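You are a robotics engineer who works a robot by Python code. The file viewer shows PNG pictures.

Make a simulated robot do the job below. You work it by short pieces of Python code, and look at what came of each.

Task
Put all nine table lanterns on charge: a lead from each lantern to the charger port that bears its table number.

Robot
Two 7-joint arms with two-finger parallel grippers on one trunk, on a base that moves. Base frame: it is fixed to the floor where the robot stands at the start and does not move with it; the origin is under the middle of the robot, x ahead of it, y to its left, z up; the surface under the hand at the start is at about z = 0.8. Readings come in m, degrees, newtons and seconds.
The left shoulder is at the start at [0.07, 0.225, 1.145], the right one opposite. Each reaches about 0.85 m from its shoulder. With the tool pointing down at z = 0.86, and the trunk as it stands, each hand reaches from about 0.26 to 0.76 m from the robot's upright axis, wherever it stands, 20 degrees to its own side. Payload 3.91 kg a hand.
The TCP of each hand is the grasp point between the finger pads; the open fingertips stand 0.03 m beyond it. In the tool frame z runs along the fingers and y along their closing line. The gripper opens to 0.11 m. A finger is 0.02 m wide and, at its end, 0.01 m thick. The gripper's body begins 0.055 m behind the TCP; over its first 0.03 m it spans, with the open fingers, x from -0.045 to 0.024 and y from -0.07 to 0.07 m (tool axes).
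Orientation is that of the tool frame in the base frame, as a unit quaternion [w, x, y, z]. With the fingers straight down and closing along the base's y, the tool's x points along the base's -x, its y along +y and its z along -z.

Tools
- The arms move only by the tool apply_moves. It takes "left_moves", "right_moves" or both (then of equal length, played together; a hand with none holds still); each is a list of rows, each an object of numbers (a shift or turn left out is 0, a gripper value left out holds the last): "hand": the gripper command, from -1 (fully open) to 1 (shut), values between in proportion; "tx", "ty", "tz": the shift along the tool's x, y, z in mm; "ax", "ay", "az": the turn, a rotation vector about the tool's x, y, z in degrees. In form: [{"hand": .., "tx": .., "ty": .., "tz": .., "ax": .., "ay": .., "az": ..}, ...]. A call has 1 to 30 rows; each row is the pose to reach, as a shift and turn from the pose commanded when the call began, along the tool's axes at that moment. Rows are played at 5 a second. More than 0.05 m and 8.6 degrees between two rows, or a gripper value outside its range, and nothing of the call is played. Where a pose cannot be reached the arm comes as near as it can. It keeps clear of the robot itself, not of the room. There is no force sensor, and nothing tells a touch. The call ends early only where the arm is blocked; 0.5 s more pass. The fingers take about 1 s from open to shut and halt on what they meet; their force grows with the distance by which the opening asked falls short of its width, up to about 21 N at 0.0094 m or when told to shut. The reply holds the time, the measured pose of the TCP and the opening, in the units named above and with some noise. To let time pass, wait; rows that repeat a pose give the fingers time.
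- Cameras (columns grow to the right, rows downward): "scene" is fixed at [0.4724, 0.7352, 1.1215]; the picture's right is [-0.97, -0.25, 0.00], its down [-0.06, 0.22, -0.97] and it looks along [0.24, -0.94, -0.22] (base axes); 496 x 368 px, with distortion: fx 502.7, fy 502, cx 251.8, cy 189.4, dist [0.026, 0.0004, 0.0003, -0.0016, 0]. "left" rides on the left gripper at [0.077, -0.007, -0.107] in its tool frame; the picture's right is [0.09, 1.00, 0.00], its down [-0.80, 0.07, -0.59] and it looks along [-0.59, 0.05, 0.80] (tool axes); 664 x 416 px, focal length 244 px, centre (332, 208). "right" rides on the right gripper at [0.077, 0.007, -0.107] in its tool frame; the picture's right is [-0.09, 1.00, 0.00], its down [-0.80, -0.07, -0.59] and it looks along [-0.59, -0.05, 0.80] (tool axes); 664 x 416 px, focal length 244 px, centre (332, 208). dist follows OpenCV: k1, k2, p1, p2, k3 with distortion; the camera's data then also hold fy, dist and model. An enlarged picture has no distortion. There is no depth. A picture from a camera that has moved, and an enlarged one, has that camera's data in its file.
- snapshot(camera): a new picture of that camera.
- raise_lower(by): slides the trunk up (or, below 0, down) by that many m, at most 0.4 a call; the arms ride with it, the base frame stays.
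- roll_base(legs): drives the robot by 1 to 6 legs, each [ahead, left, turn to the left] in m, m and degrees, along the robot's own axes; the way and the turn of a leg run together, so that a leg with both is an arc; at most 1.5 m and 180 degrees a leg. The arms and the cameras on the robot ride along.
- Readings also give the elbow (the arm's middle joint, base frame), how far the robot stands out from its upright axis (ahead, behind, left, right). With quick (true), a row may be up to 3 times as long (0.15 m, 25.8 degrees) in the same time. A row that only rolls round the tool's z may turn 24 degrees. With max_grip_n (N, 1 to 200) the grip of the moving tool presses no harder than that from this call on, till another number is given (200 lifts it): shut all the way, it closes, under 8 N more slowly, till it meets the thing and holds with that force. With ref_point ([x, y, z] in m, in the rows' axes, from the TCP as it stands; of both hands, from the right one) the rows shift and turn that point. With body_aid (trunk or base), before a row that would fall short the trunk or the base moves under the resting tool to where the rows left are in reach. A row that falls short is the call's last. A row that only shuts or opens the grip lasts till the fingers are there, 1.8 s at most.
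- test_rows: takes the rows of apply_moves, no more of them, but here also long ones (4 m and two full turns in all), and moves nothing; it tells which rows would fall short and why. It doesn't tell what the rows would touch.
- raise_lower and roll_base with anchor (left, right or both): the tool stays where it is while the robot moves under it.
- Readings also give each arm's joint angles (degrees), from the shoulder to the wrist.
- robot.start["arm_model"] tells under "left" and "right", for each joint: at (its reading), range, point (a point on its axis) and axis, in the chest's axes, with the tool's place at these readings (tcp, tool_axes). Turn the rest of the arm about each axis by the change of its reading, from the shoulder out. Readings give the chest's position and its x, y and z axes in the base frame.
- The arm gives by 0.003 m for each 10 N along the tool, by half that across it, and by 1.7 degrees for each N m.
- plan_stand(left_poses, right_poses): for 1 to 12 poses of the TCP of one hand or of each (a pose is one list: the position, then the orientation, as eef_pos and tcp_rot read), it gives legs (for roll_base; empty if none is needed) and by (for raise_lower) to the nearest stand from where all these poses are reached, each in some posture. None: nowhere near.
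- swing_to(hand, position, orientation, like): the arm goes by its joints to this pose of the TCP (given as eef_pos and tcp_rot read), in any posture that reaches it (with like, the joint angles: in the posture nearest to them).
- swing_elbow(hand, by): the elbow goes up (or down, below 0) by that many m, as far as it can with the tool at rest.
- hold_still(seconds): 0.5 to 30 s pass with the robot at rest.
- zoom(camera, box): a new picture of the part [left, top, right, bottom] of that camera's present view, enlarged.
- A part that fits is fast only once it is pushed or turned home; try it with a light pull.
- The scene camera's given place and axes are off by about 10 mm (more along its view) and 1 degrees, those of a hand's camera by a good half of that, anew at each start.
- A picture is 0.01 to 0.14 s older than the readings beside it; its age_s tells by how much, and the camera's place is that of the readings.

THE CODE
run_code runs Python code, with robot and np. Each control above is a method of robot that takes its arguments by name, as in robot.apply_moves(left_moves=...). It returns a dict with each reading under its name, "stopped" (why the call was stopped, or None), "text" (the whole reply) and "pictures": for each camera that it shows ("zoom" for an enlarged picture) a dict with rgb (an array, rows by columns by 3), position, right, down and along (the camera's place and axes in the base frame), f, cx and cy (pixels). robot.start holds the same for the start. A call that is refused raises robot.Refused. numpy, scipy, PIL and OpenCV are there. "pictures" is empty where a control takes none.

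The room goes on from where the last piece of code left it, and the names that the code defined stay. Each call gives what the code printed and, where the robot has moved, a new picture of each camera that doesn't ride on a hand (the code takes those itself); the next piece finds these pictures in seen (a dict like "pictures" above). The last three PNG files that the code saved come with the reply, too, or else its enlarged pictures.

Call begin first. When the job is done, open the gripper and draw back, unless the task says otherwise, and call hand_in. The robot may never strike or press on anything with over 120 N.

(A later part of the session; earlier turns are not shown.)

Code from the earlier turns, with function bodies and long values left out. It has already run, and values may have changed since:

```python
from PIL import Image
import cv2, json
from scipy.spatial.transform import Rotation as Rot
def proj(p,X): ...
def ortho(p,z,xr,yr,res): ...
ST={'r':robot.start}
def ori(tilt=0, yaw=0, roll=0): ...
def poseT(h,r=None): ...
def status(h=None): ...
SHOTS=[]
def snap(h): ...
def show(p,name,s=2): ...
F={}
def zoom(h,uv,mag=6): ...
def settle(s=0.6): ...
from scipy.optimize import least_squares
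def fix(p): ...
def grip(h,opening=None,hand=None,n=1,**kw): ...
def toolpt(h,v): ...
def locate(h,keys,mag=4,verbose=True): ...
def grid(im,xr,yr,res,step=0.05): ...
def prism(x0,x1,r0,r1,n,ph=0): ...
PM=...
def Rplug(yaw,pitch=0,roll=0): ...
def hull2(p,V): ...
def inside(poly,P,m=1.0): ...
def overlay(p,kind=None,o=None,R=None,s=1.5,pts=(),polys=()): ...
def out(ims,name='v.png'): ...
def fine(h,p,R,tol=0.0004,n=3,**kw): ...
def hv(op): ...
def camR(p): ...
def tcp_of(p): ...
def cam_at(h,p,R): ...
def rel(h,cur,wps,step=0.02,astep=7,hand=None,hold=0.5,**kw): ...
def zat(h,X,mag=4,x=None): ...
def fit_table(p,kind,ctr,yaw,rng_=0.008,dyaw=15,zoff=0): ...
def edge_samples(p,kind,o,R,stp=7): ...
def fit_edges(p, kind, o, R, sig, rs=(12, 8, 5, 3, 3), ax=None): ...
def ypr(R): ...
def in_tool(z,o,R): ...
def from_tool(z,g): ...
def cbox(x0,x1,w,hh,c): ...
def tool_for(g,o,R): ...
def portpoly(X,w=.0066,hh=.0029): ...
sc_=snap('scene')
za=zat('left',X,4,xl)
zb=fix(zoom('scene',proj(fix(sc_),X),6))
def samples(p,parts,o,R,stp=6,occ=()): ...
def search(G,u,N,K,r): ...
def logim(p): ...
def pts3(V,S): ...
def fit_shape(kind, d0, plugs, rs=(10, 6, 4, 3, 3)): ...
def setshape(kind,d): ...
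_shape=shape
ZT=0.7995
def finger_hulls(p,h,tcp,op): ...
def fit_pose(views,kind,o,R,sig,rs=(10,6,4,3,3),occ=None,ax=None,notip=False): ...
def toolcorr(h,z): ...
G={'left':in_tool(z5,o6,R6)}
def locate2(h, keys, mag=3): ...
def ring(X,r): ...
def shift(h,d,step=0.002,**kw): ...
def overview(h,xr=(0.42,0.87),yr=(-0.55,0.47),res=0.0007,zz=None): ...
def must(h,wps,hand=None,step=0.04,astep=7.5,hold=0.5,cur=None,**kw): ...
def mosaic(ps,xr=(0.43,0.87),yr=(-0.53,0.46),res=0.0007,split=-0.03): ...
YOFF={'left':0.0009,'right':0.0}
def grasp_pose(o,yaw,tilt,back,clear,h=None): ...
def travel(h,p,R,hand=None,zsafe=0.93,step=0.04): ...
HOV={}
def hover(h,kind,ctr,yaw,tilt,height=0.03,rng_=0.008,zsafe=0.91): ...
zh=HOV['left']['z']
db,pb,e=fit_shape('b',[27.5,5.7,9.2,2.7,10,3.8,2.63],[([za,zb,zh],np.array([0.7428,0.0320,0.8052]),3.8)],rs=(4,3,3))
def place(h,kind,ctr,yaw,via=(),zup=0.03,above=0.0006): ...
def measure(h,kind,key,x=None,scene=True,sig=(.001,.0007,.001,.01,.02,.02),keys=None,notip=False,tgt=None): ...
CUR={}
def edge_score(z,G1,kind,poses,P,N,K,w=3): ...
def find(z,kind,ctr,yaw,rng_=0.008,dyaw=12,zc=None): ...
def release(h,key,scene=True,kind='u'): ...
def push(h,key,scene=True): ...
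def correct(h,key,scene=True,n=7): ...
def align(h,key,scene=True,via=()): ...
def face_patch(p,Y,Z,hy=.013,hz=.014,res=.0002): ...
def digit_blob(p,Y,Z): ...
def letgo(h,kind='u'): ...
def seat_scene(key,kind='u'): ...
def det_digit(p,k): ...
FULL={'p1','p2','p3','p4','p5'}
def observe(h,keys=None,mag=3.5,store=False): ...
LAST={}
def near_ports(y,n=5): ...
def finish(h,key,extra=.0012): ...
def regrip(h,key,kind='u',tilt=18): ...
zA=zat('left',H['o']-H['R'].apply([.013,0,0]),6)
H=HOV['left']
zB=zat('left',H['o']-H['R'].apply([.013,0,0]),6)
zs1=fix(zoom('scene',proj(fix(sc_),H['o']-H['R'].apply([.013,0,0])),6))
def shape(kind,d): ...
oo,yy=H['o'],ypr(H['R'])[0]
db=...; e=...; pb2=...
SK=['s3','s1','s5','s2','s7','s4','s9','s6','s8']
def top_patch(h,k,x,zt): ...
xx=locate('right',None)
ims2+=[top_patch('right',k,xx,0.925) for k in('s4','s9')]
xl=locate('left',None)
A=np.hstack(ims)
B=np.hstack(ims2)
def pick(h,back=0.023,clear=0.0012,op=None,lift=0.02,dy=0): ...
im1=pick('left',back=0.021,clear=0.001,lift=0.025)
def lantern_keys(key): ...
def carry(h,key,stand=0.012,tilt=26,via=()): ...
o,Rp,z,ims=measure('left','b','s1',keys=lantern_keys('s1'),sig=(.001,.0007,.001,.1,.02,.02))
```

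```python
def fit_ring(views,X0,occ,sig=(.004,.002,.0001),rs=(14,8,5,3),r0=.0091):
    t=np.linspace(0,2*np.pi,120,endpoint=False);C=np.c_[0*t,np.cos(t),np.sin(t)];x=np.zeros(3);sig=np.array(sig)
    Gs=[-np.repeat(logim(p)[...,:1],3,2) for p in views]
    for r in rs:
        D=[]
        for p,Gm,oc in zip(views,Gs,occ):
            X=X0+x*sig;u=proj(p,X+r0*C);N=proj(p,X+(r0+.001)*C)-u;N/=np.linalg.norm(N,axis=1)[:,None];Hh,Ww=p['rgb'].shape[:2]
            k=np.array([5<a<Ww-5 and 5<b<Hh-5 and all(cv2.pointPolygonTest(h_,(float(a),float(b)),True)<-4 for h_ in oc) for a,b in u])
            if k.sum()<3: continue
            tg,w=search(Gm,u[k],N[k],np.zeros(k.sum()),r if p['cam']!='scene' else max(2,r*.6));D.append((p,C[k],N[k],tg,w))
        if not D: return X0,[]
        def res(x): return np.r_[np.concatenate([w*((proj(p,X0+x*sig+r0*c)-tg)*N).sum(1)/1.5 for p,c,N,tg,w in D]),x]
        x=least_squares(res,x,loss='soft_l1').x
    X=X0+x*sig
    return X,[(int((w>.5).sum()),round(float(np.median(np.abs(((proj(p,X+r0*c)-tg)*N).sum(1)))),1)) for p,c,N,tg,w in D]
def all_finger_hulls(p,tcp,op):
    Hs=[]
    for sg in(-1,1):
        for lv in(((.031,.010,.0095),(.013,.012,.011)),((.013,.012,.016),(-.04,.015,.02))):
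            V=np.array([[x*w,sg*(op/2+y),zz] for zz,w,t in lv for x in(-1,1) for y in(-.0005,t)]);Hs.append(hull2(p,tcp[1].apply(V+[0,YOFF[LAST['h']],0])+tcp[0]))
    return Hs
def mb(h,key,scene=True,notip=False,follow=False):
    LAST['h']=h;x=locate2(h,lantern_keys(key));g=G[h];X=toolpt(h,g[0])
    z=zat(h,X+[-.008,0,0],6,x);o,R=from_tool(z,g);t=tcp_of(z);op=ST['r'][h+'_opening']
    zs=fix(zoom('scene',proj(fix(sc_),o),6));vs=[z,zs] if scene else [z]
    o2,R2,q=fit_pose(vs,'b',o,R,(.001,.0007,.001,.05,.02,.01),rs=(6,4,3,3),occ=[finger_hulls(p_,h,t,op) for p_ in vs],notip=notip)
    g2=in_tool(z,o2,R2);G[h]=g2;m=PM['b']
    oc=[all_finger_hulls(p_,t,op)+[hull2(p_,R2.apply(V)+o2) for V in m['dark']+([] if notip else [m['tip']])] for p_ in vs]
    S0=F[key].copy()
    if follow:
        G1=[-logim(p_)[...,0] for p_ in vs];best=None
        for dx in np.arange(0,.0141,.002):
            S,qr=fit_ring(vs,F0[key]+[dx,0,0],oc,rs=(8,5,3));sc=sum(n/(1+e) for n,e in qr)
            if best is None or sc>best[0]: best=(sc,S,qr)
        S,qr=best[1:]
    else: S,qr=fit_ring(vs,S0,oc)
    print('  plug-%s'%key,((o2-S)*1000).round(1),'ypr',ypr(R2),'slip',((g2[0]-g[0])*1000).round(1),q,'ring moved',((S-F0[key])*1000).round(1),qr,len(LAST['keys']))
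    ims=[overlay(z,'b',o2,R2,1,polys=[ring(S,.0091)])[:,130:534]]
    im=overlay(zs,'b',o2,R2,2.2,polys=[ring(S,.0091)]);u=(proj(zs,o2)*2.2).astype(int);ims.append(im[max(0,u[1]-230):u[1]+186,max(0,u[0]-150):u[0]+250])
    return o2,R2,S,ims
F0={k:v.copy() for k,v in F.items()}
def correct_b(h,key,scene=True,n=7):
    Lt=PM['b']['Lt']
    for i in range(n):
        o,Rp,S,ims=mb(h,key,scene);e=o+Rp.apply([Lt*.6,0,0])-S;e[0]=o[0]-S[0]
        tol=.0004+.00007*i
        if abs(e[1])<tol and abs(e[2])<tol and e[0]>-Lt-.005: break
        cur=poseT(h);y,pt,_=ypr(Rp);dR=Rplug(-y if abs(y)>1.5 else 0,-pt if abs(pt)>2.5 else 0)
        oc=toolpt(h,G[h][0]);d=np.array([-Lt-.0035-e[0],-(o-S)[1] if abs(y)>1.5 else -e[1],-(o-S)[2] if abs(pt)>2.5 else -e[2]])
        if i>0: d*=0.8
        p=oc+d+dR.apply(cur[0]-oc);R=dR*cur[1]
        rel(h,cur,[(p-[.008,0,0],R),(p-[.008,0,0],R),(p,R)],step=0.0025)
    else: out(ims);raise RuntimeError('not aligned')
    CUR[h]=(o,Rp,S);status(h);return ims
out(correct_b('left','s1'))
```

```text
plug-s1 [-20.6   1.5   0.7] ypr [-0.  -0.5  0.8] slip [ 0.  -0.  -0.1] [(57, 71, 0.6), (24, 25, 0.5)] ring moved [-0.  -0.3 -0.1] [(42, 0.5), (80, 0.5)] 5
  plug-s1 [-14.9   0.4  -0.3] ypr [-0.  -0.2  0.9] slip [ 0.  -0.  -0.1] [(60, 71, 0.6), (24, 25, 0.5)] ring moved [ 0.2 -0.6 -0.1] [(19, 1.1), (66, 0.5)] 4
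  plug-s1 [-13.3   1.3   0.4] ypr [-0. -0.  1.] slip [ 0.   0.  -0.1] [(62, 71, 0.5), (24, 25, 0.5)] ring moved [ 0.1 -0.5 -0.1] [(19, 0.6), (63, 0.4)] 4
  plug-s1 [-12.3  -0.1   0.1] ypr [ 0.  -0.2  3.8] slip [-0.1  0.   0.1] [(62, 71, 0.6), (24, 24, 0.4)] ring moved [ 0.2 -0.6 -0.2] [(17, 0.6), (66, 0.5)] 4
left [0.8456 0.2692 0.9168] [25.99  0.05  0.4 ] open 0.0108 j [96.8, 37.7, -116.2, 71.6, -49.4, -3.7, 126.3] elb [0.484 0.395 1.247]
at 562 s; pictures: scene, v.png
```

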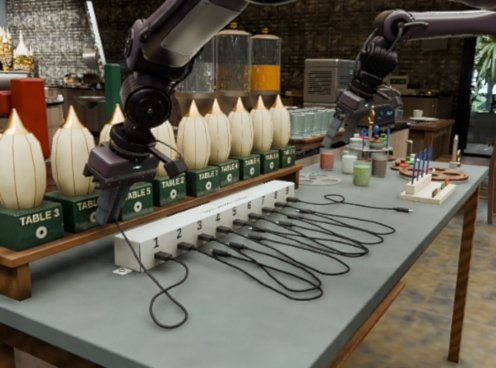

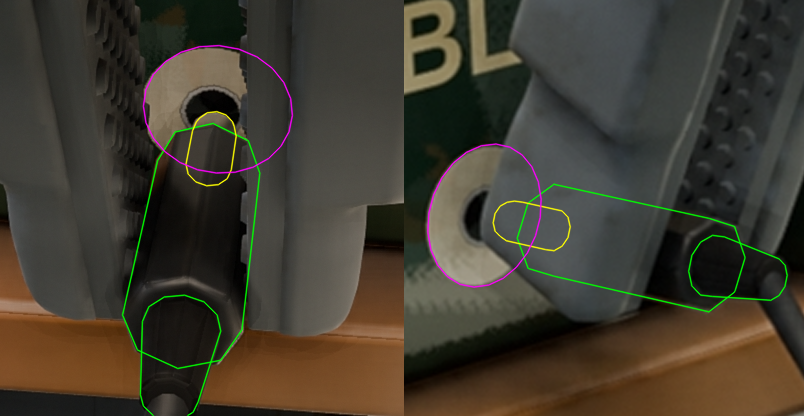

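```python
zz=fix(zoom('scene',proj(fix(sc_),F['s3']),6))
for r0 in(.0088,.009,.0092): print(r0,fit_ring([zz],F['s3'],[[]],r0=r0,rs=(5,3)))
o,Rp,S=CUR['left'];e=o-S
print(shift('left',[-e[0]-.004,.0003,0],step=.001));o,Rp,S,ims1=mb('left','s1',notip=True)
print(shift('left',[.005,0,0],step=.001));o,Rp,S,ims2=mb('left','s1',notip=True);status('left')
out(ims1+ims2)
```

```text
0.0088 (array([0.88353781, 0.37158507, 0.88914376]), [(120, 0.4)])
0.009 (array([0.88365351, 0.37149469, 0.88910982]), [(120, 0.1)])
0.0092 (array([0.88378432, 0.37140892, 0.88906757]), [(120, 0.5)])
[ 6.23741408  1.12901091 -1.3       ]
  plug-s1 [-5.2  0.   0.5] ypr [-0.2  0.4  1.6] slip [-0.2 -0.2 -0.6] [(55, 63, 0.8), (23, 24, 0.5)] ring moved [-0.5 -0.3 -0. ] [(16, 0.1), (27, 0.5)] 3
[4.72254105 0.26001166 1.4       ]
  plug-s1 [-1.4  0.1 -0.2] ypr [ 0.2 -1.5  3.3] slip [0.5 0.2 0.6] [(56, 63, 0.5), (20, 25, 0.5)] ring moved [-0.6 -0.3 -0. ] [(15, 0.0), (17, 0.5)] 3
left [0.8566 0.2706 0.9169] [25.73  0.08  0.47] open 0.0108 j [95.9, 35.2, -115.9, 67.1, -49.7, -2.0, 125.1] elb [0.49  0.383 1.243]
at 567 s; pictures: scene, v.png
```

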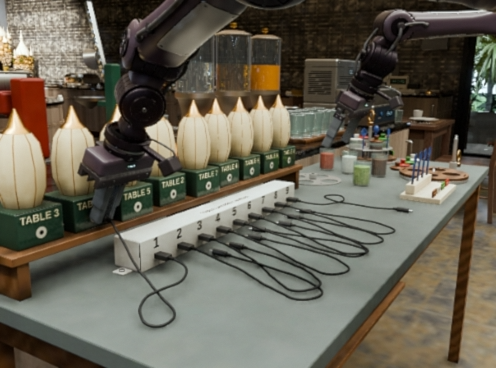

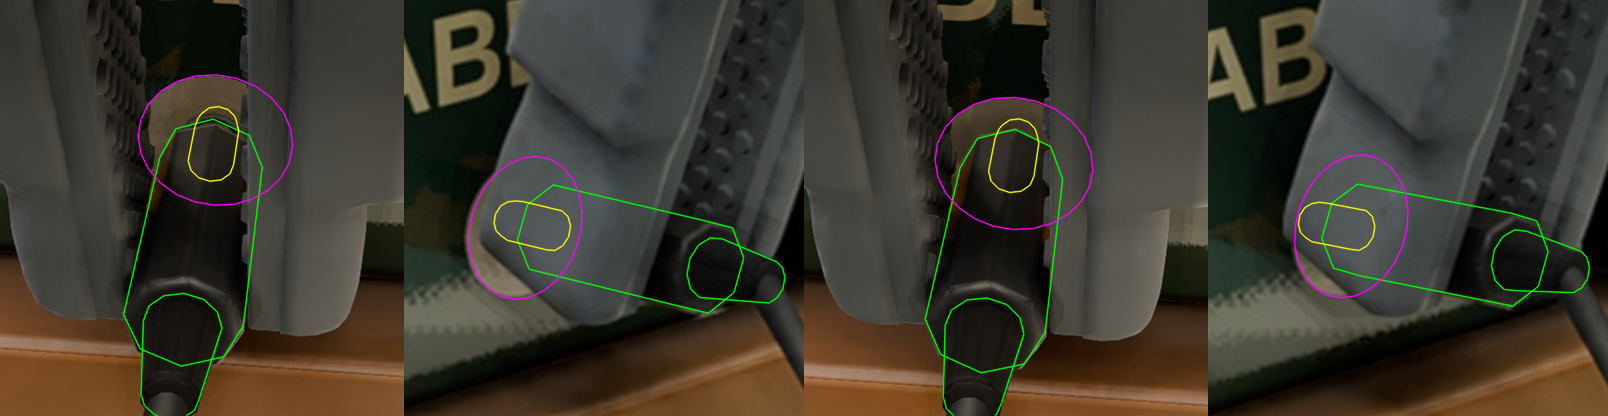

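```python
fit_ring.__defaults__=((.004,.002,.0001),(14,8,5,3),.009)
for i in range(3):
    print(shift('left',[.0014,0,0],step=.001).round(1));o,Rp,S,ims2=mb('left','s1',notip=True);print('   abs',((o-F0['s1'])*1000).round(1))
out(ims2)
```

```text
[0.8 0.8 0.2]
  plug-s1 [-0.3  0.1 -0.4] ypr [ 0.2 -1.7  3.2] slip [-0.1  0.   0.2] [(54, 63, 0.5), (20, 25, 0.9)] ring moved [-0.4 -0.2 -0. ] [(14, 0.0), (13, 0.0)] 3
   abs [-0.7 -0.1 -0.4]
[ 0.6 -0.1 -2.3]
  plug-s1 [ 0.5  0.2 -0.5] ypr [ 0.2 -1.8  3.5] slip [-0.1  0.   0.2] [(57, 63, 0.5), (22, 24, 0.6)] ring moved [-0.4 -0.2 -0. ] [(14, 0.0), (9, 0.0)] 3
   abs [ 0.1 -0.  -0.5]
[ 0.1 -0.1  0.1]
  plug-s1 [ 0.6  0.2 -0.5] ypr [ 0.2 -1.8  2.6] slip [-0.  0. -0.] [(57, 64, 1.0), (24, 25, 0.5)] ring moved [-0.4 -0.2 -0. ] [(14, 0.0), (9, 0.0)] 3
   abs [ 0.2 -0.  -0.5]
at 570 s; pictures: scene, v.png
```

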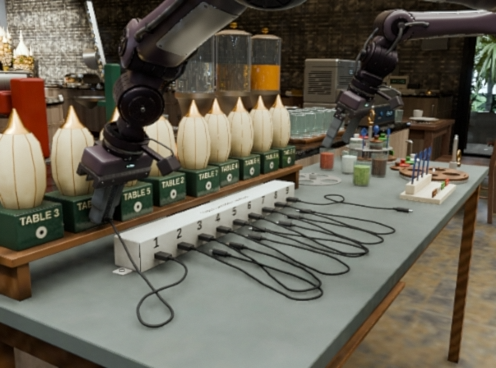

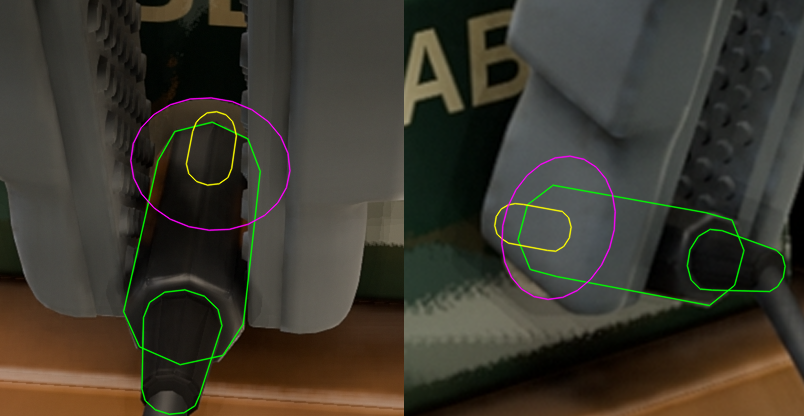

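```python
def letgo_b(h,back):
    shift(h,[-back,0,0],step=.002);grip(h,.022,max_grip_n=200);settle(0.5)
    cur=poseT(h);rel(h,cur,[(cur[0]+[-.012,0,.022],cur[1]),(cur[0]+[-.06,0,.045],cur[1])],step=0.012)
def inspect(h,key):
    grip(h,.06);x=locate2(h,lantern_keys(key));X=F[key];LAST['h']=h
    z=zat(h,X-[.012,0,0],5,x);zs=fix(zoom('scene',proj(fix(sc_),X-[.012,0,0]),6));vs=[z,zs];t=tcp_of(z)
    fh=[all_finger_hulls(p_,t,.06) for p_ in vs]
    o,R,q=fit_pose(vs,'b',X,Rot.identity(),[.004,.002,.0005,.2,.03,.03],rs=(10,6,4,3),notip=True,occ=fh)
    S,qr=fit_ring(vs,X,[f+[hull2(p_,R.apply(V)+o) for V in PM['b']['dark']] for p_,f in zip(vs,fh)])
    print(key,'gap',((o-S)*1000).round(1),ypr(R),q,'ring moved',((S-F0[key])*1000).round(1),qr)
    u=(proj(zs,o)*2.2).astype(int)
    return [overlay(z,s=1)[:,130:534],overlay(zs,s=2.2)[max(0,u[1]-230):u[1]+186,max(0,u[0]-150):u[0]+250]]
letgo_b('left',.004);FULL.add('s1');out(inspect('left','s1'));status('left')
```

```text
s1 gap [ 0.2 -0.1  0.1] [-0.1 -0.4  5.1] [(22, 38, 1.0), (61, 80, 0.1)] ring moved [-0.  -0.2 -0.1] [(86, 0.5), (88, 0.5)]
left [0.7979 0.2703 0.96  ] [25.73  0.08  0.47] open 0.0598 j [103.3, 46.4, -114.2, 87.2, -56.4, -7.6, 130.5] elb [0.451 0.429 1.269]
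at 576 s; pictures: scene, v.png
```

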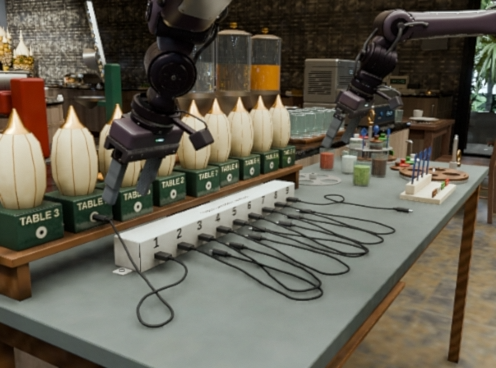

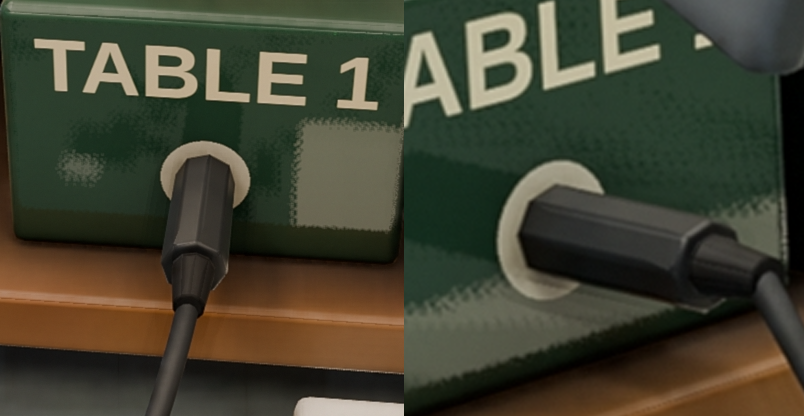

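```python
must('left',[([0.70,0.2,0.97],ori(18)),([0.56,0.10,0.93],ori(8,-15))],hand=-1);status('left')
ims=[]
for c in([0.60,0.13],[0.58,0.0]):
    zz=zat('left',np.r_[c,ZT],1.6);xr=(0.46,0.72);yr=(c[1]-.12,c[1]+.12);ims.append(grid(ortho(zz,ZT+.003,xr,yr,.0004),xr,yr,.0004))
out(ims)
out([overlay(fix(zoom('scene',proj(fix(sc_),np.array([.60,0.10,.80])),4)),s=2.4)],'w.png')
```

```text
left [0.5586 0.0997 0.9303] [  8.21 -14.81   0.04] open 0.1101 j [103.5, 35.0, -110.7, 123.4, -70.7, -5.9, 161.8] elb [0.486 0.381 1.274]
at 579 s; pictures: scene, v.png, w.png
```

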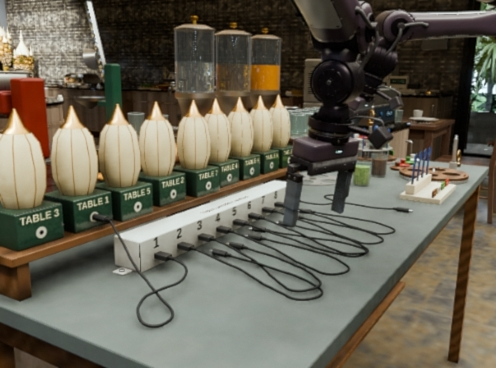

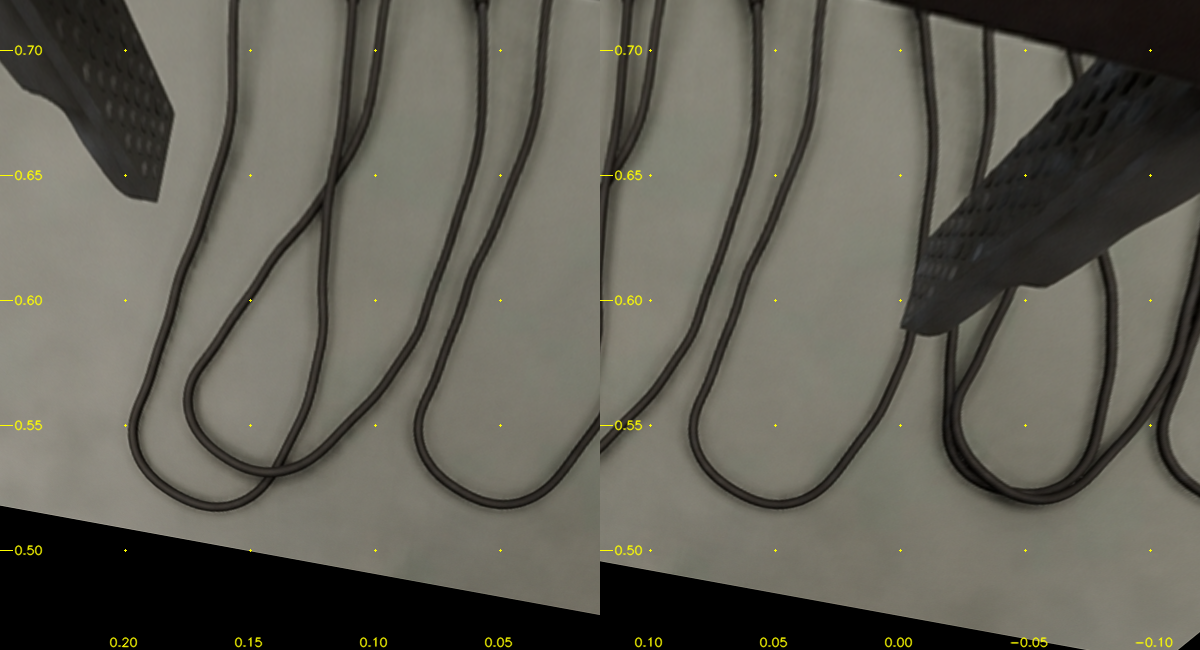

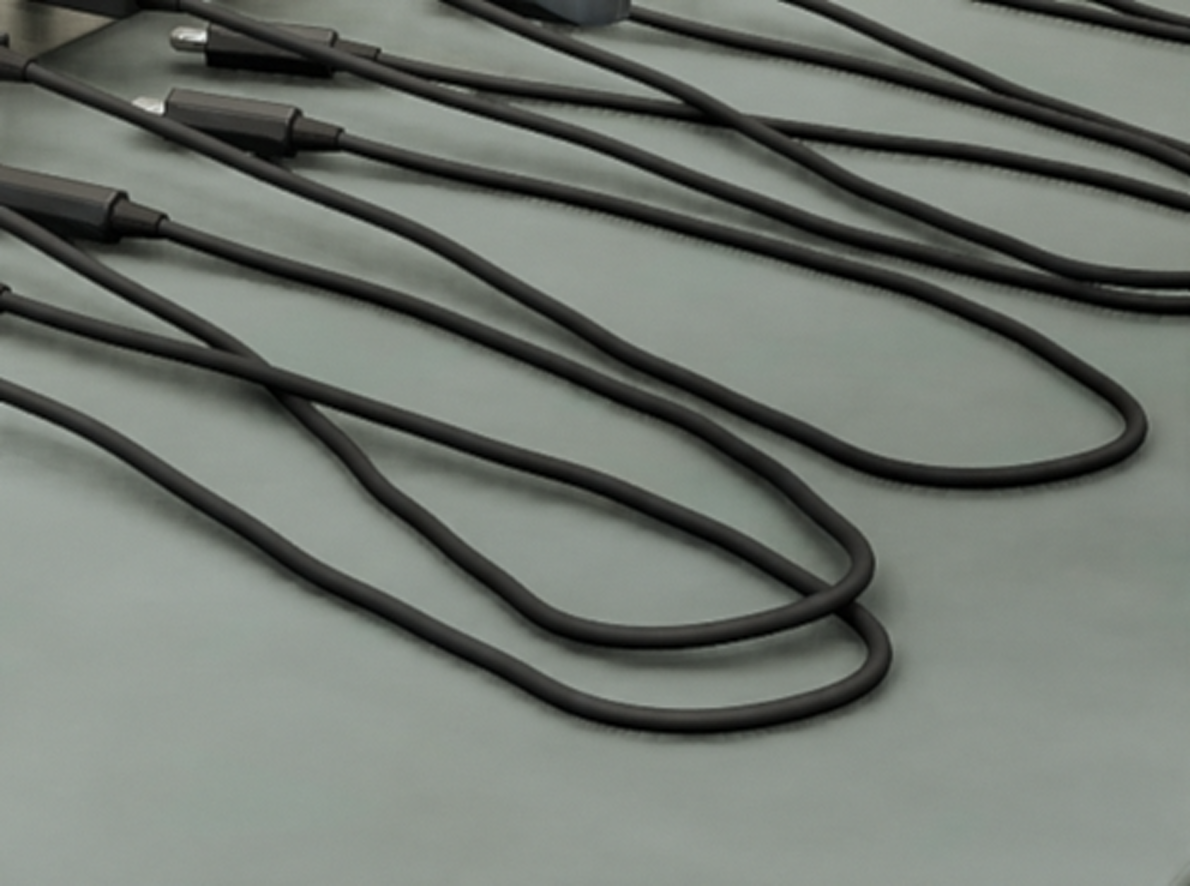

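```python
im=hover('left','b',[0.734,0.060],0,26,zsafe=0.90,rng_=0.008);status('left')
def topview(h,c,w=.07,res=.0003,mag=2):
    zz=zat(h,np.r_[c[:2],ZT],mag);xr=(c[0]-w,c[0]+w*.8);yr=(c[1]-w,c[1]+w);return grid(ortho(zz,ZT+.005,xr,yr,res),xr,yr,res,.02)
out([im,overlay(zat('left',HOV['left']['o'],1.8),s=1)])
```

```text
found b [0.7542 0.0598 0.8049] [ 2.3 -0.1 -2.5] [(55, 55, 0.4), 0.48]
left [0.7219 0.0604 0.8602] [26.08 -0.43 -0.19] open 0.0495 j [91.9, 20.3, -115.2, 91.8, -56.0, -23.6, 159.0] elb [0.523 0.313 1.224]
at 581 s; pictures: scene, v.png
```

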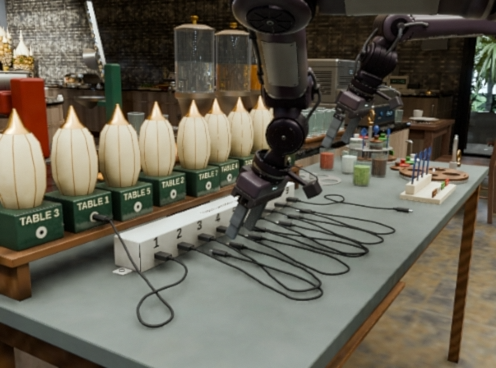

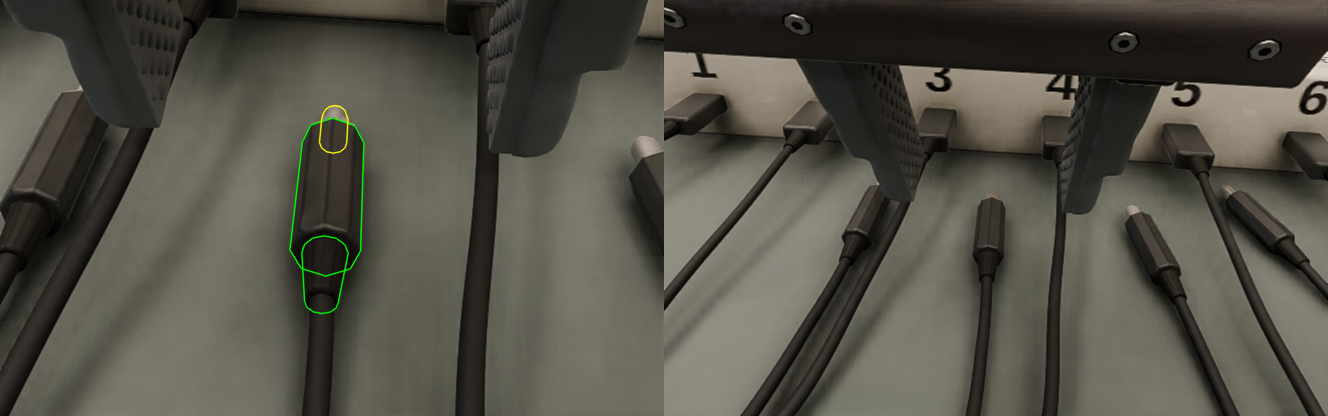

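```python
im1=pick('left',back=0.021,clear=0.001,lift=0.025,op=0.022)
R=ori(26);must('left',[([0.70,0.07,0.93],R),([0.70,0.2,0.945],R)],step=.015)
s1=overlay(fix(zoom('scene',(190,250),1.7)),s=1.4)
must('left',[([0.73,0.33,0.945],R),([0.77,0.37,0.935],R)],step=.015)
s2=overlay(fix(zoom('scene',(190,250),1.7)),s=1.4);out([s1,s2])
```

```text
last step [-0.6  1.5 -4.1] dz -0.2 [(67, 68, 0.6)]
held 0.0104 g [-11.6   0.7  37.3] exp [-10.8   0.9  36.3] ypr [ -0.6   1.6 -12.7] [(63, 73, 0.9)]
at 597 s; pictures: scene, v.png
```

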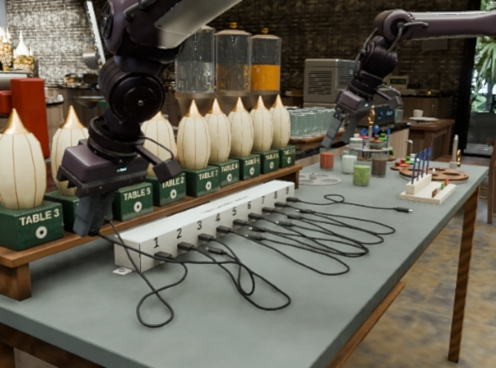

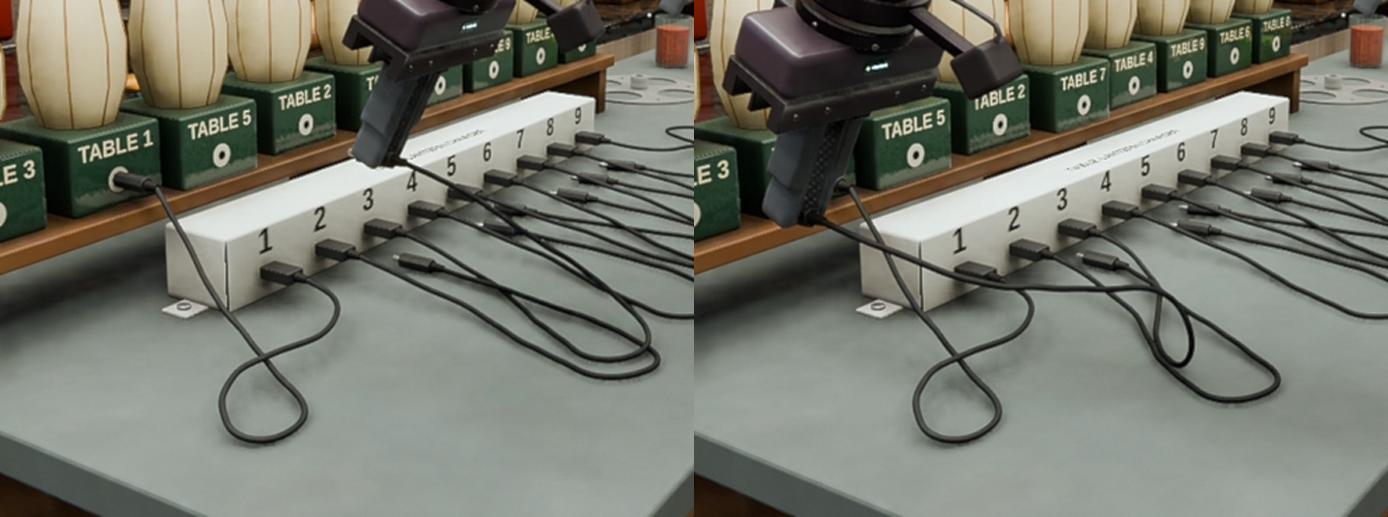

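```python
def approach_b(h,key,stand=0.010,tilt=26):
    g=G[h];Lt=PM['b']['Lt'];R=ori(tilt);p=F[key]-[Lt+stand,0,0]-R.apply(g[0])
    must(h,[(p+[-.04,0,.004],R)],step=0.012,astep=5);must(h,[(p+[-.02,0,0],R),(p,R)],step=0.006)
approach_b('left','s3');ims=correct_b('left','s3')
out(ims+[overlay(fix(zoom('scene',(190,260),2.2)),s=1.4)])
```

```text
plug-s3 [-19.5   0.1   1.3] ypr [-0.5  2.2 -8.9] slip [ 0.   0.  -0.5] [(60, 74, 1.3), (17, 32, 1.6)] ring moved [ 0.6 -0.8 -0.5] [(23, 2.0), (72, 0.6)] 2
  plug-s3 [-14.3  -0.4  -0.1] ypr [-0.5  0.7 -7.4] slip [ 0.5 -0.1 -0.8] [(58, 71, 1.0), (25, 30, 0.3)] ring moved [ 0.5 -0.5 -0.2] [(16, 0.4), (58, 0.0)] 1
left [0.842  0.3707 0.9166] [26.25  0.12  0.19] open 0.0104 j [95.4, 47.1, -114.0, 67.0, -48.2, 0.8, 113.5] elb [0.455 0.432 1.235]
at 603 s; pictures: scene, v.png
```

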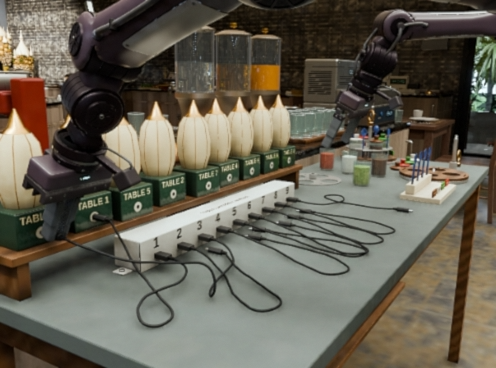

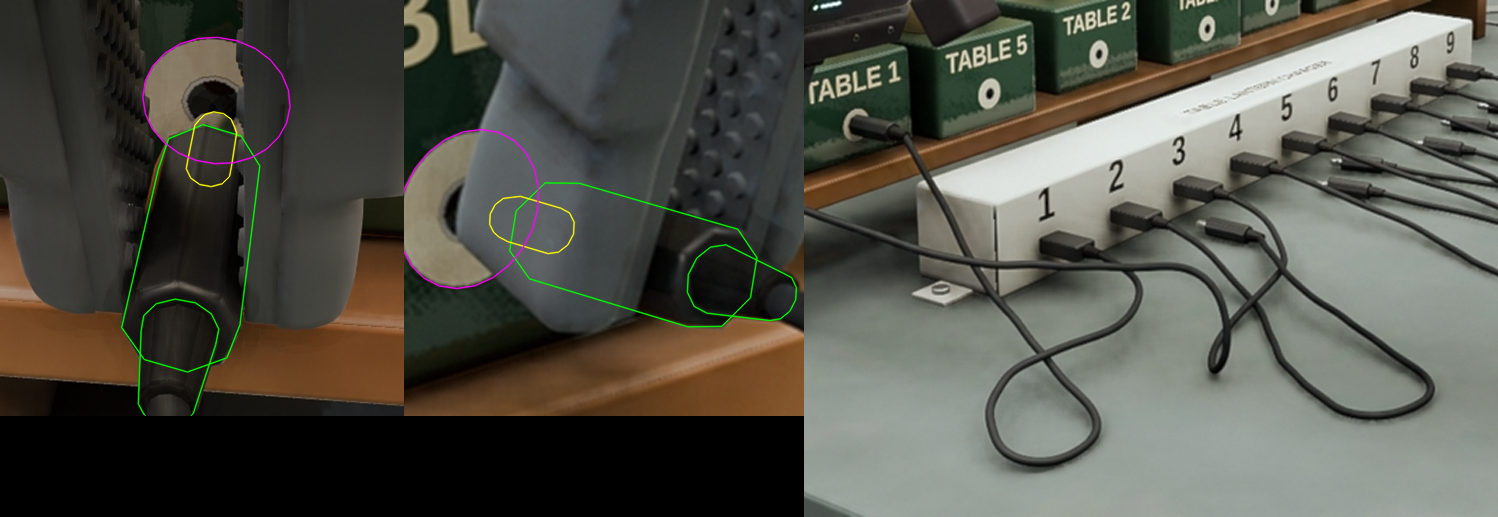

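```python
def push_b(h,key,scene=True,slide=False):
    o,Rp,S=CUR[h];e=o-S;cmdX=S[0]+.003
    print('  read',shift(h,[-e[0]+.003,-e[1]*.5,-e[2]*.5],step=.001).round(1));last=None
    for i in range(16):
        o,Rp,S,ims=mb(h,key,scene,notip=True,follow=slide);over=cmdX-o[0];gap=S[0]-o[0]
        print('   abs',((o-F0[key])*1000).round(1),'over',round(over*1000,1))
        if (over>.005 and gap<.0008) or over>.009: break
        d=.0014 if over>.0025 or not slide else .003
        shift(h,[d,0,0],step=.001);cmdX+=d
    CUR[h]=(over,S)
    if gap>.001: out(ims);raise RuntimeError('not home, gap %.4f'%gap)
    return ims
ims=push_b('left','s3');letgo_b('left',CUR['left'][0]-.001);FULL.add('s3');out(ims+inspect('left','s3'))
```

```text
read [14.8  0.8 -1.9]
  plug-s3 [-0.9 -0.1 -1. ] ypr [-0.7  2.9 -8.4] slip [ 0.2 -0.2 -1.1] [(57, 66, 1.3), (22, 34, 1.1)] ring moved [-0.3 -0.9 -0. ] [(13, 0.0)] 1
   abs [-1.2 -1.  -1. ] over 4.7
  plug-s3 [ 0.  -0.2 -0.6] ypr [-0.9  2.6 -9. ] slip [ 0.1 -0.  -0.1] [(57, 66, 1.3), (24, 35, 0.8)] ring moved [-0.1 -0.4 -0. ] [(14, 0.0)] 1
   abs [-0.1 -0.6 -0.6] over 5.0
s3 gap [ 0.1 -0.  -0.2] [-0.2  2.9 -0.8] [(24, 41, 1.7), (66, 92, 0.1)] ring moved [ 0.3 -0.3 -0.3] [(87, 0.5), (87, 0.5)]
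at 615 s; pictures: scene, v.png
```

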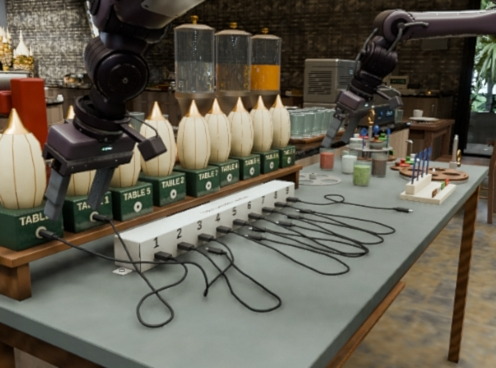

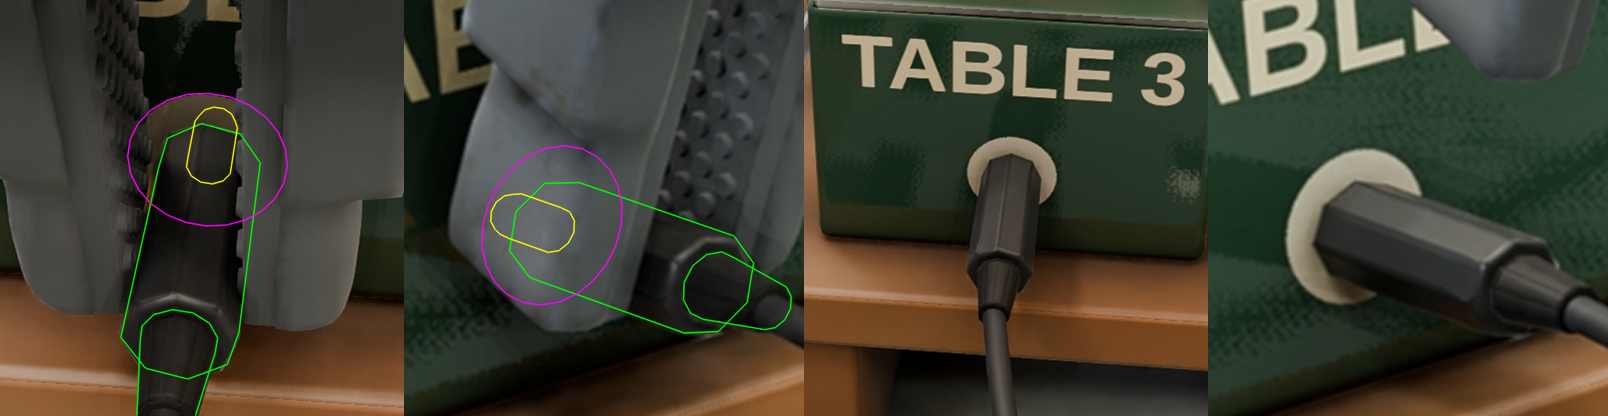

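```python
must('left',[([0.76,0.30,0.99],ori(22)),([0.71,0.125,0.96],ori(14))],hand=-1)
zz=zat('left',[0.72,0.12,ZT],2.2);xr=(0.63,0.82);yr=(0.02,0.23)
out([grid(ortho(zz,ZT+.005,xr,yr,.0003),xr,yr,.0003,.02),overlay(fix(zoom('scene',proj(fix(sc_),np.array([.70,0.14,.81])),4.5)),s=1.7)])
```

```text
at 618 s; pictures: scene, v.png
```

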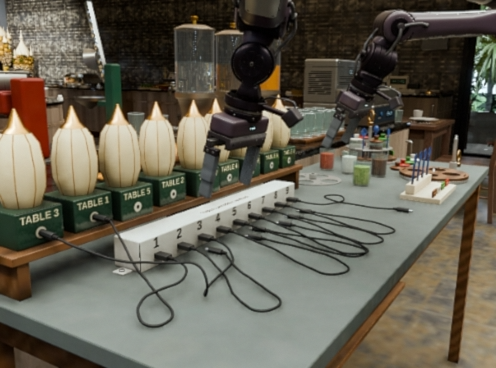

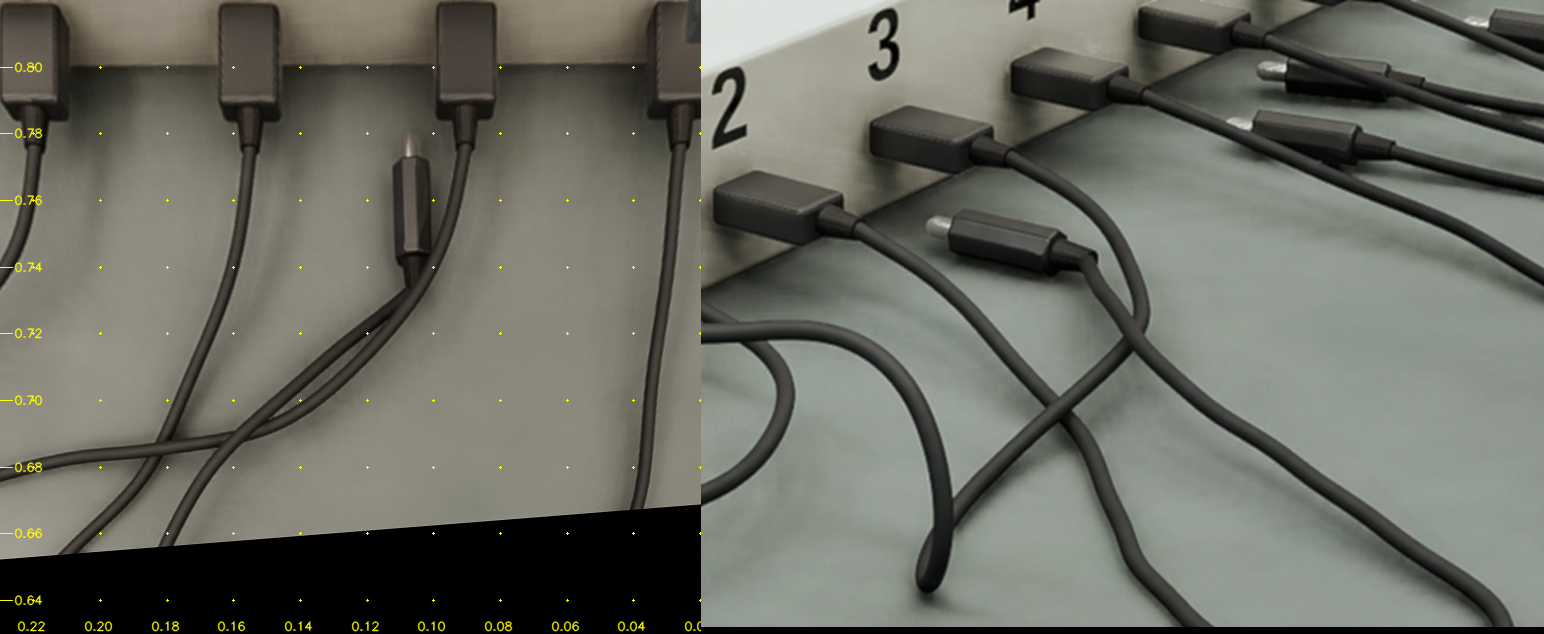

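```python
x=locate2('left',near_ports(.11,7));zz=zat('left',[0.757,0.1065,ZT+.005],5,x);o,Rp,q=find(zz,'b',[0.757,0.1065],0,0.005);c=o-Rp.apply([.014,0,0]);print(c,ypr(Rp),q)
R=ori(3);tip=np.array([c[0]-.003,c[1]+.003,ZT+.011])
p=tip-R.apply([0,YOFF['left'],.031])
must('left',[(p+[0,0,.03],R)],hand=1,step=.02);must('left',[(p+[0,0,.006],R)],step=.006)
x=locate2('left',near_ports(.11,7));z=zat('left',c,4,x);cur=tcp_of(z);print((p-cur[0])*1000,LAST['keys'])
rel('left',cur,[(p+[0,0,-.0012],R)],step=.002);status('left')
i1=overlay(fix(zoom('scene',proj(fix(sc_),c),6)),s=1.3)
print(shift('left',[-.006,.018,0],step=.003))
i2=overlay(fix(zoom('scene',proj(fix(sc_),c),6)),s=1.3)
print(shift('left',[0,0,.03],step=.006));grip('left',.05)
out([i1,i2,overlay(zat('left',c,2.2),s=1)[:,100:560]])
```

```text
[0.75611156 0.10567473 0.80506261] [ 1.4 -0.2 16.1] [(57, 61, 0.5), 0.47]
[ 0.37135944 -0.14002654 -5.46742286] ['d5']
left [0.7519 0.1076 0.8433] [ 2.68  0.03 -0.07] open 0.0 j [90.9, 14.7, -115.8, 64.6, -64.9, 9.1, 142.3] elb [0.529 0.286 1.215]
[-7.61196941 18.18317689 -3.        ]
[-0.40177212  0.29762252 30.8       ]
at 630 s; pictures: scene, v.png
```

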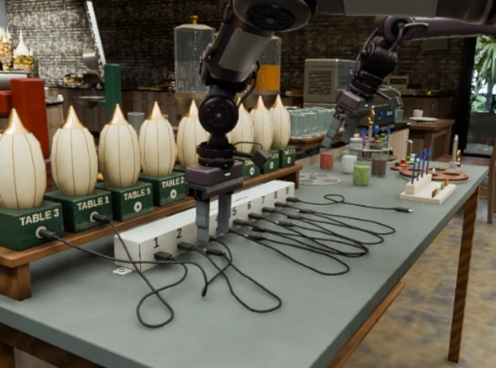

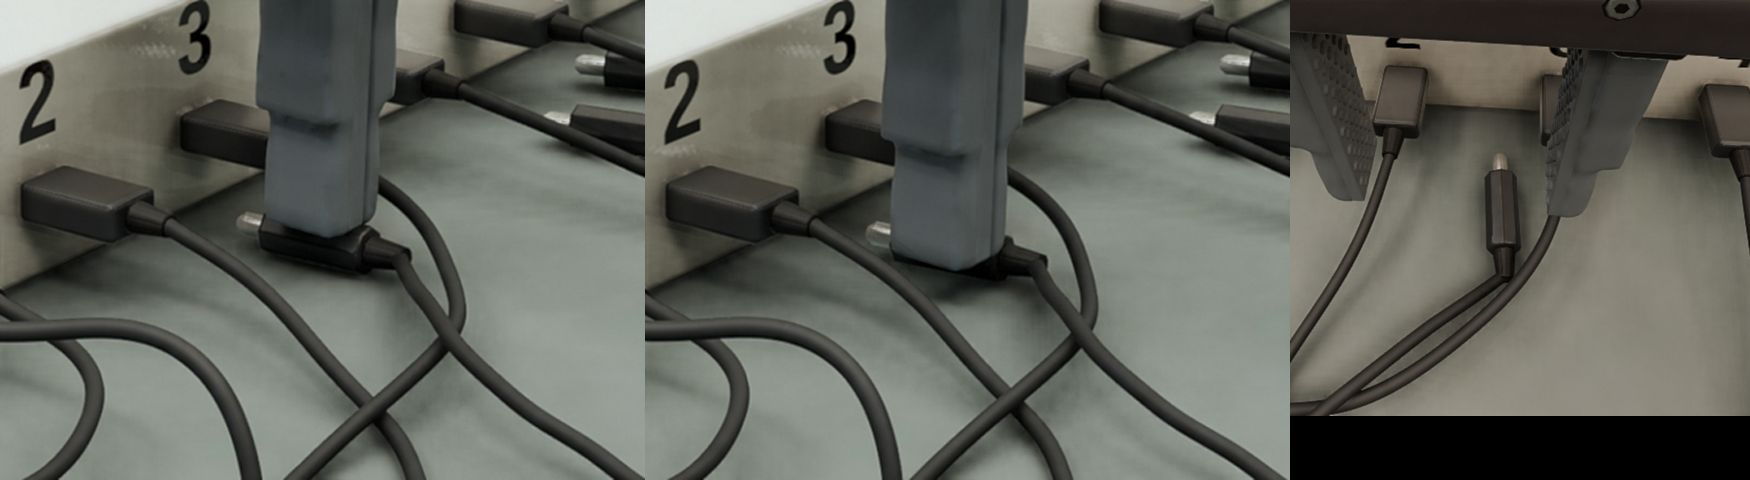

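```python
x=locate2('left',near_ports(.11,7));zz=zat('left',[0.757,0.11,ZT+.005],4,x);o,Rp,q=find(zz,'b',[0.757,0.11],5,0.006);c=o-Rp.apply([.014,0,0]);print(c,ypr(Rp),q)
zs=fix(zoom('scene',proj(fix(sc_),c),6))
xr=(0.71,0.80);yr=(0.07,0.16)
out([grid(ortho(zz,ZT+.005,xr,yr,.0002),xr,yr,.0002,.01),grid(ortho(zz,ZT+.017,xr,yr,.0002),xr,yr,.0002,.01),overlay(zs,'b',o,Rp,1.2)])
```

```text
[0.75508778 0.11208696 0.80503583] [5.  0.  6.6] [(63, 64, 0.4), 0.48]
at 630 s; pictures: v.png
```

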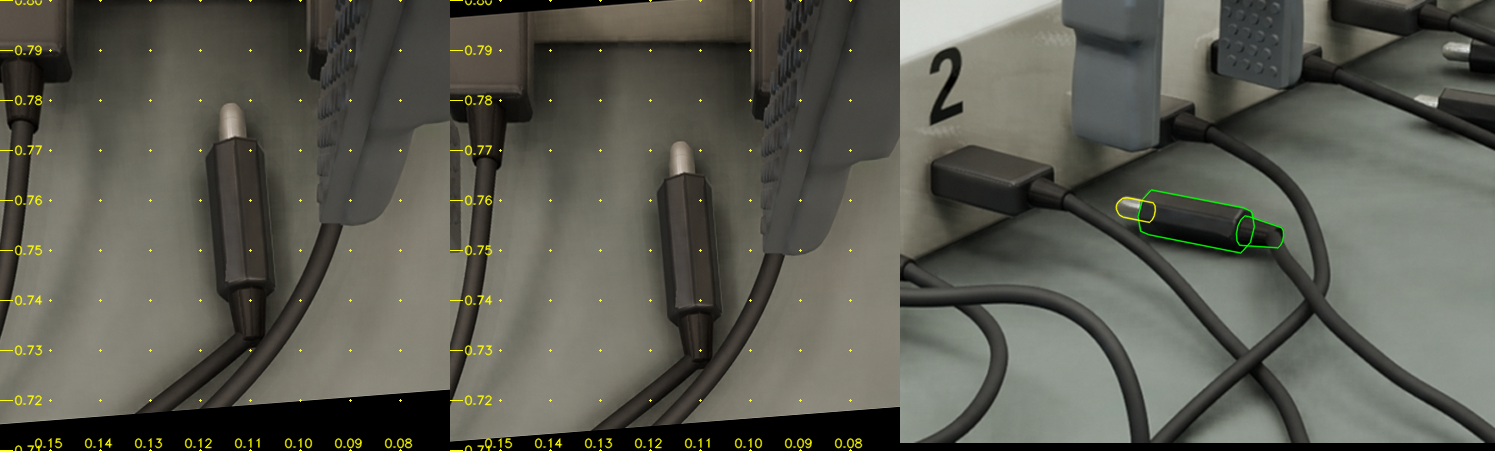

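```python
R=ori(3);tip=np.array([c[0]+.001,c[1]-.002,ZT+.011]);p=tip-R.apply([0,YOFF['left'],.031])
grip('left',hand=1);must('left',[(p+[0,0,.025],R),(p+[0,0,.006],R)],step=.006)
x=locate2('left',near_ports(.11,7));z=zat('left',c,4,x);cur=tcp_of(z);print((p-cur[0])*1000,LAST['keys'])
rel('left',cur,[(p+[0,0,-.001],R)],step=.002);status('left')
print(shift('left',[-.003,.015,0],step=.003));print(shift('left',[0,0,.035],step=.006))
im=hover('left','b',[0.753,0.119],7,26,zsafe=0.85,rng_=0.008)
zz=HOV['left']['z'];xr=(0.71,0.80);yr=(0.07,0.17)
out([im,grid(ortho(zz,ZT+.017,xr,yr,.00022),xr,yr,.00022,.01)])
```

```text
[-2.07327596  0.86738449 -5.14625627] ['d5']
left [0.753  0.1096 0.8417] [ 2.69  0.38 -0.2 ] open 0.0002 j [89.9, 15.1, -113.9, 64.0, -66.2, 8.0, 141.5] elb [0.532 0.286 1.21 ]
[-2.56034488 14.88907768  1.1       ]
[-0.74459816  1.44760961 34.        ]
found b [0.7686 0.1215 0.8049] [  7.3  -0.  -11.6] [(52, 55, 0.8), 0.45]
at 641 s; pictures: scene, v.png
```

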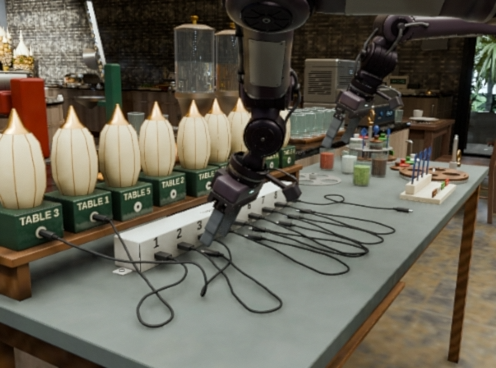

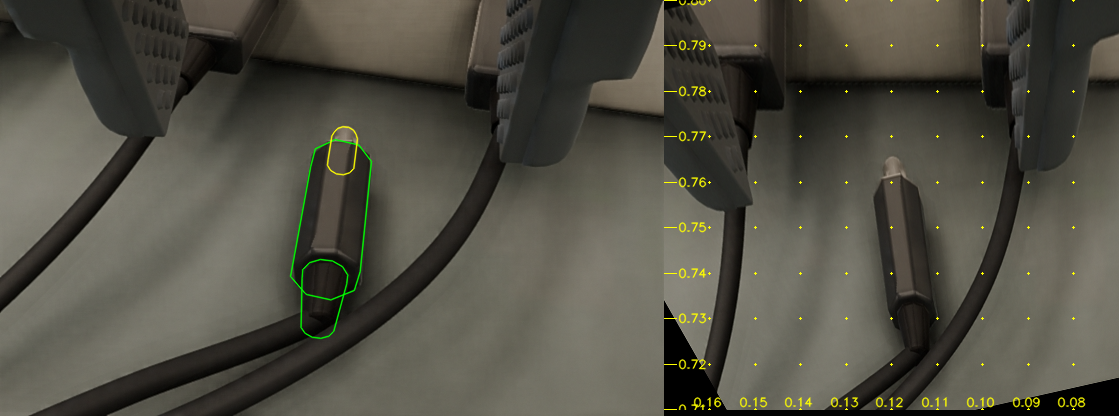

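```python
def refit(h):
    H=HOV[h];c=H['o']-H['R'].apply([.014,0,0]);zs=fix(zoom('scene',proj(fix(sc_),c),6));LAST['h']=h;t=tcp_of(H['z'])
    vs=[H['z'],zs];best=None
    for rl in(-15,0,15):
        y=ypr(H['R'])[0];o,R,q=fit_pose(vs,'b',H['o'],Rplug(y,0,rl),[.003,.002,.001,.15,.06,.05],rs=(12,8,5,3),occ=[all_finger_hulls(p_,t,ST['r'][h+'_opening']) for p_ in vs])
        s=sum(a/b-.1*e for a,b,e in q)
        if best is None or s>best[0]: best=(s,o,R,q)
    _,o,R,q=best;print('refit',o.round(4),ypr(R),q);u=(proj(zs,c)*2.2).astype(int)
    return o,R,[overlay(H['z'],'b',o,R,1)[:,130:534],overlay(zs,'b',o,R,2.2)[max(0,u[1]-208):u[1]+208,max(0,u[0]-200):u[0]+200]]
o,R,ims=refit('left');out(ims)
```

```text
refit [0.7686 0.1214 0.8049] [  7.5  -0.2 -21.2] [(54, 55, 0.2), (91, 98, 0.4)]
at 641 s; pictures: v.png
```

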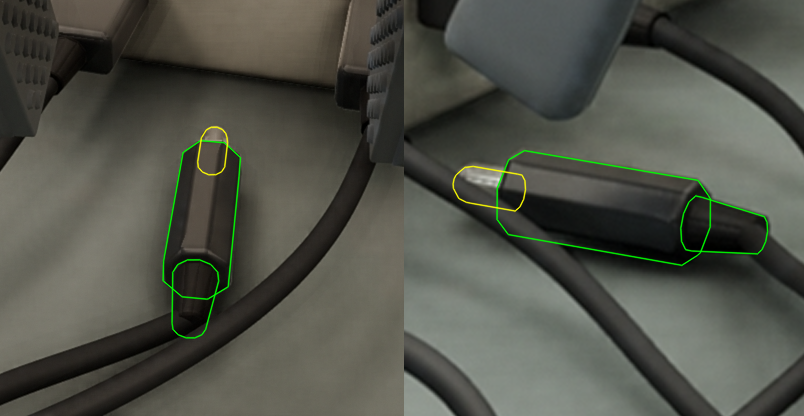

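```python
HOV['left']['o'],HOV['left']['R']=o,R
im1=pick('left',back=0.021,clear=0.001,lift=0.025,op=0.020,dy=0.0012)
R=ori(26);must('left',[([0.735,0.10,0.925],R),([0.76,0.075,0.93],R)],step=.015)
out([LAST['pre'][:,130:534],im1[:,130:534],overlay(fix(zoom('scene',(210,250),2.2)),s=1.13)])
```

```text
last step [-0.1 -1.5 -3.9] dz 0.8 [(32, 70, 1.4)]
held 0.0108 g [-15.4   0.8  37.5] exp [-11.2   0.9  35.4] ypr [ -0.5   0.  -15.1] [(56, 67, 0.7)]
at 651 s; pictures: scene, v.png
```

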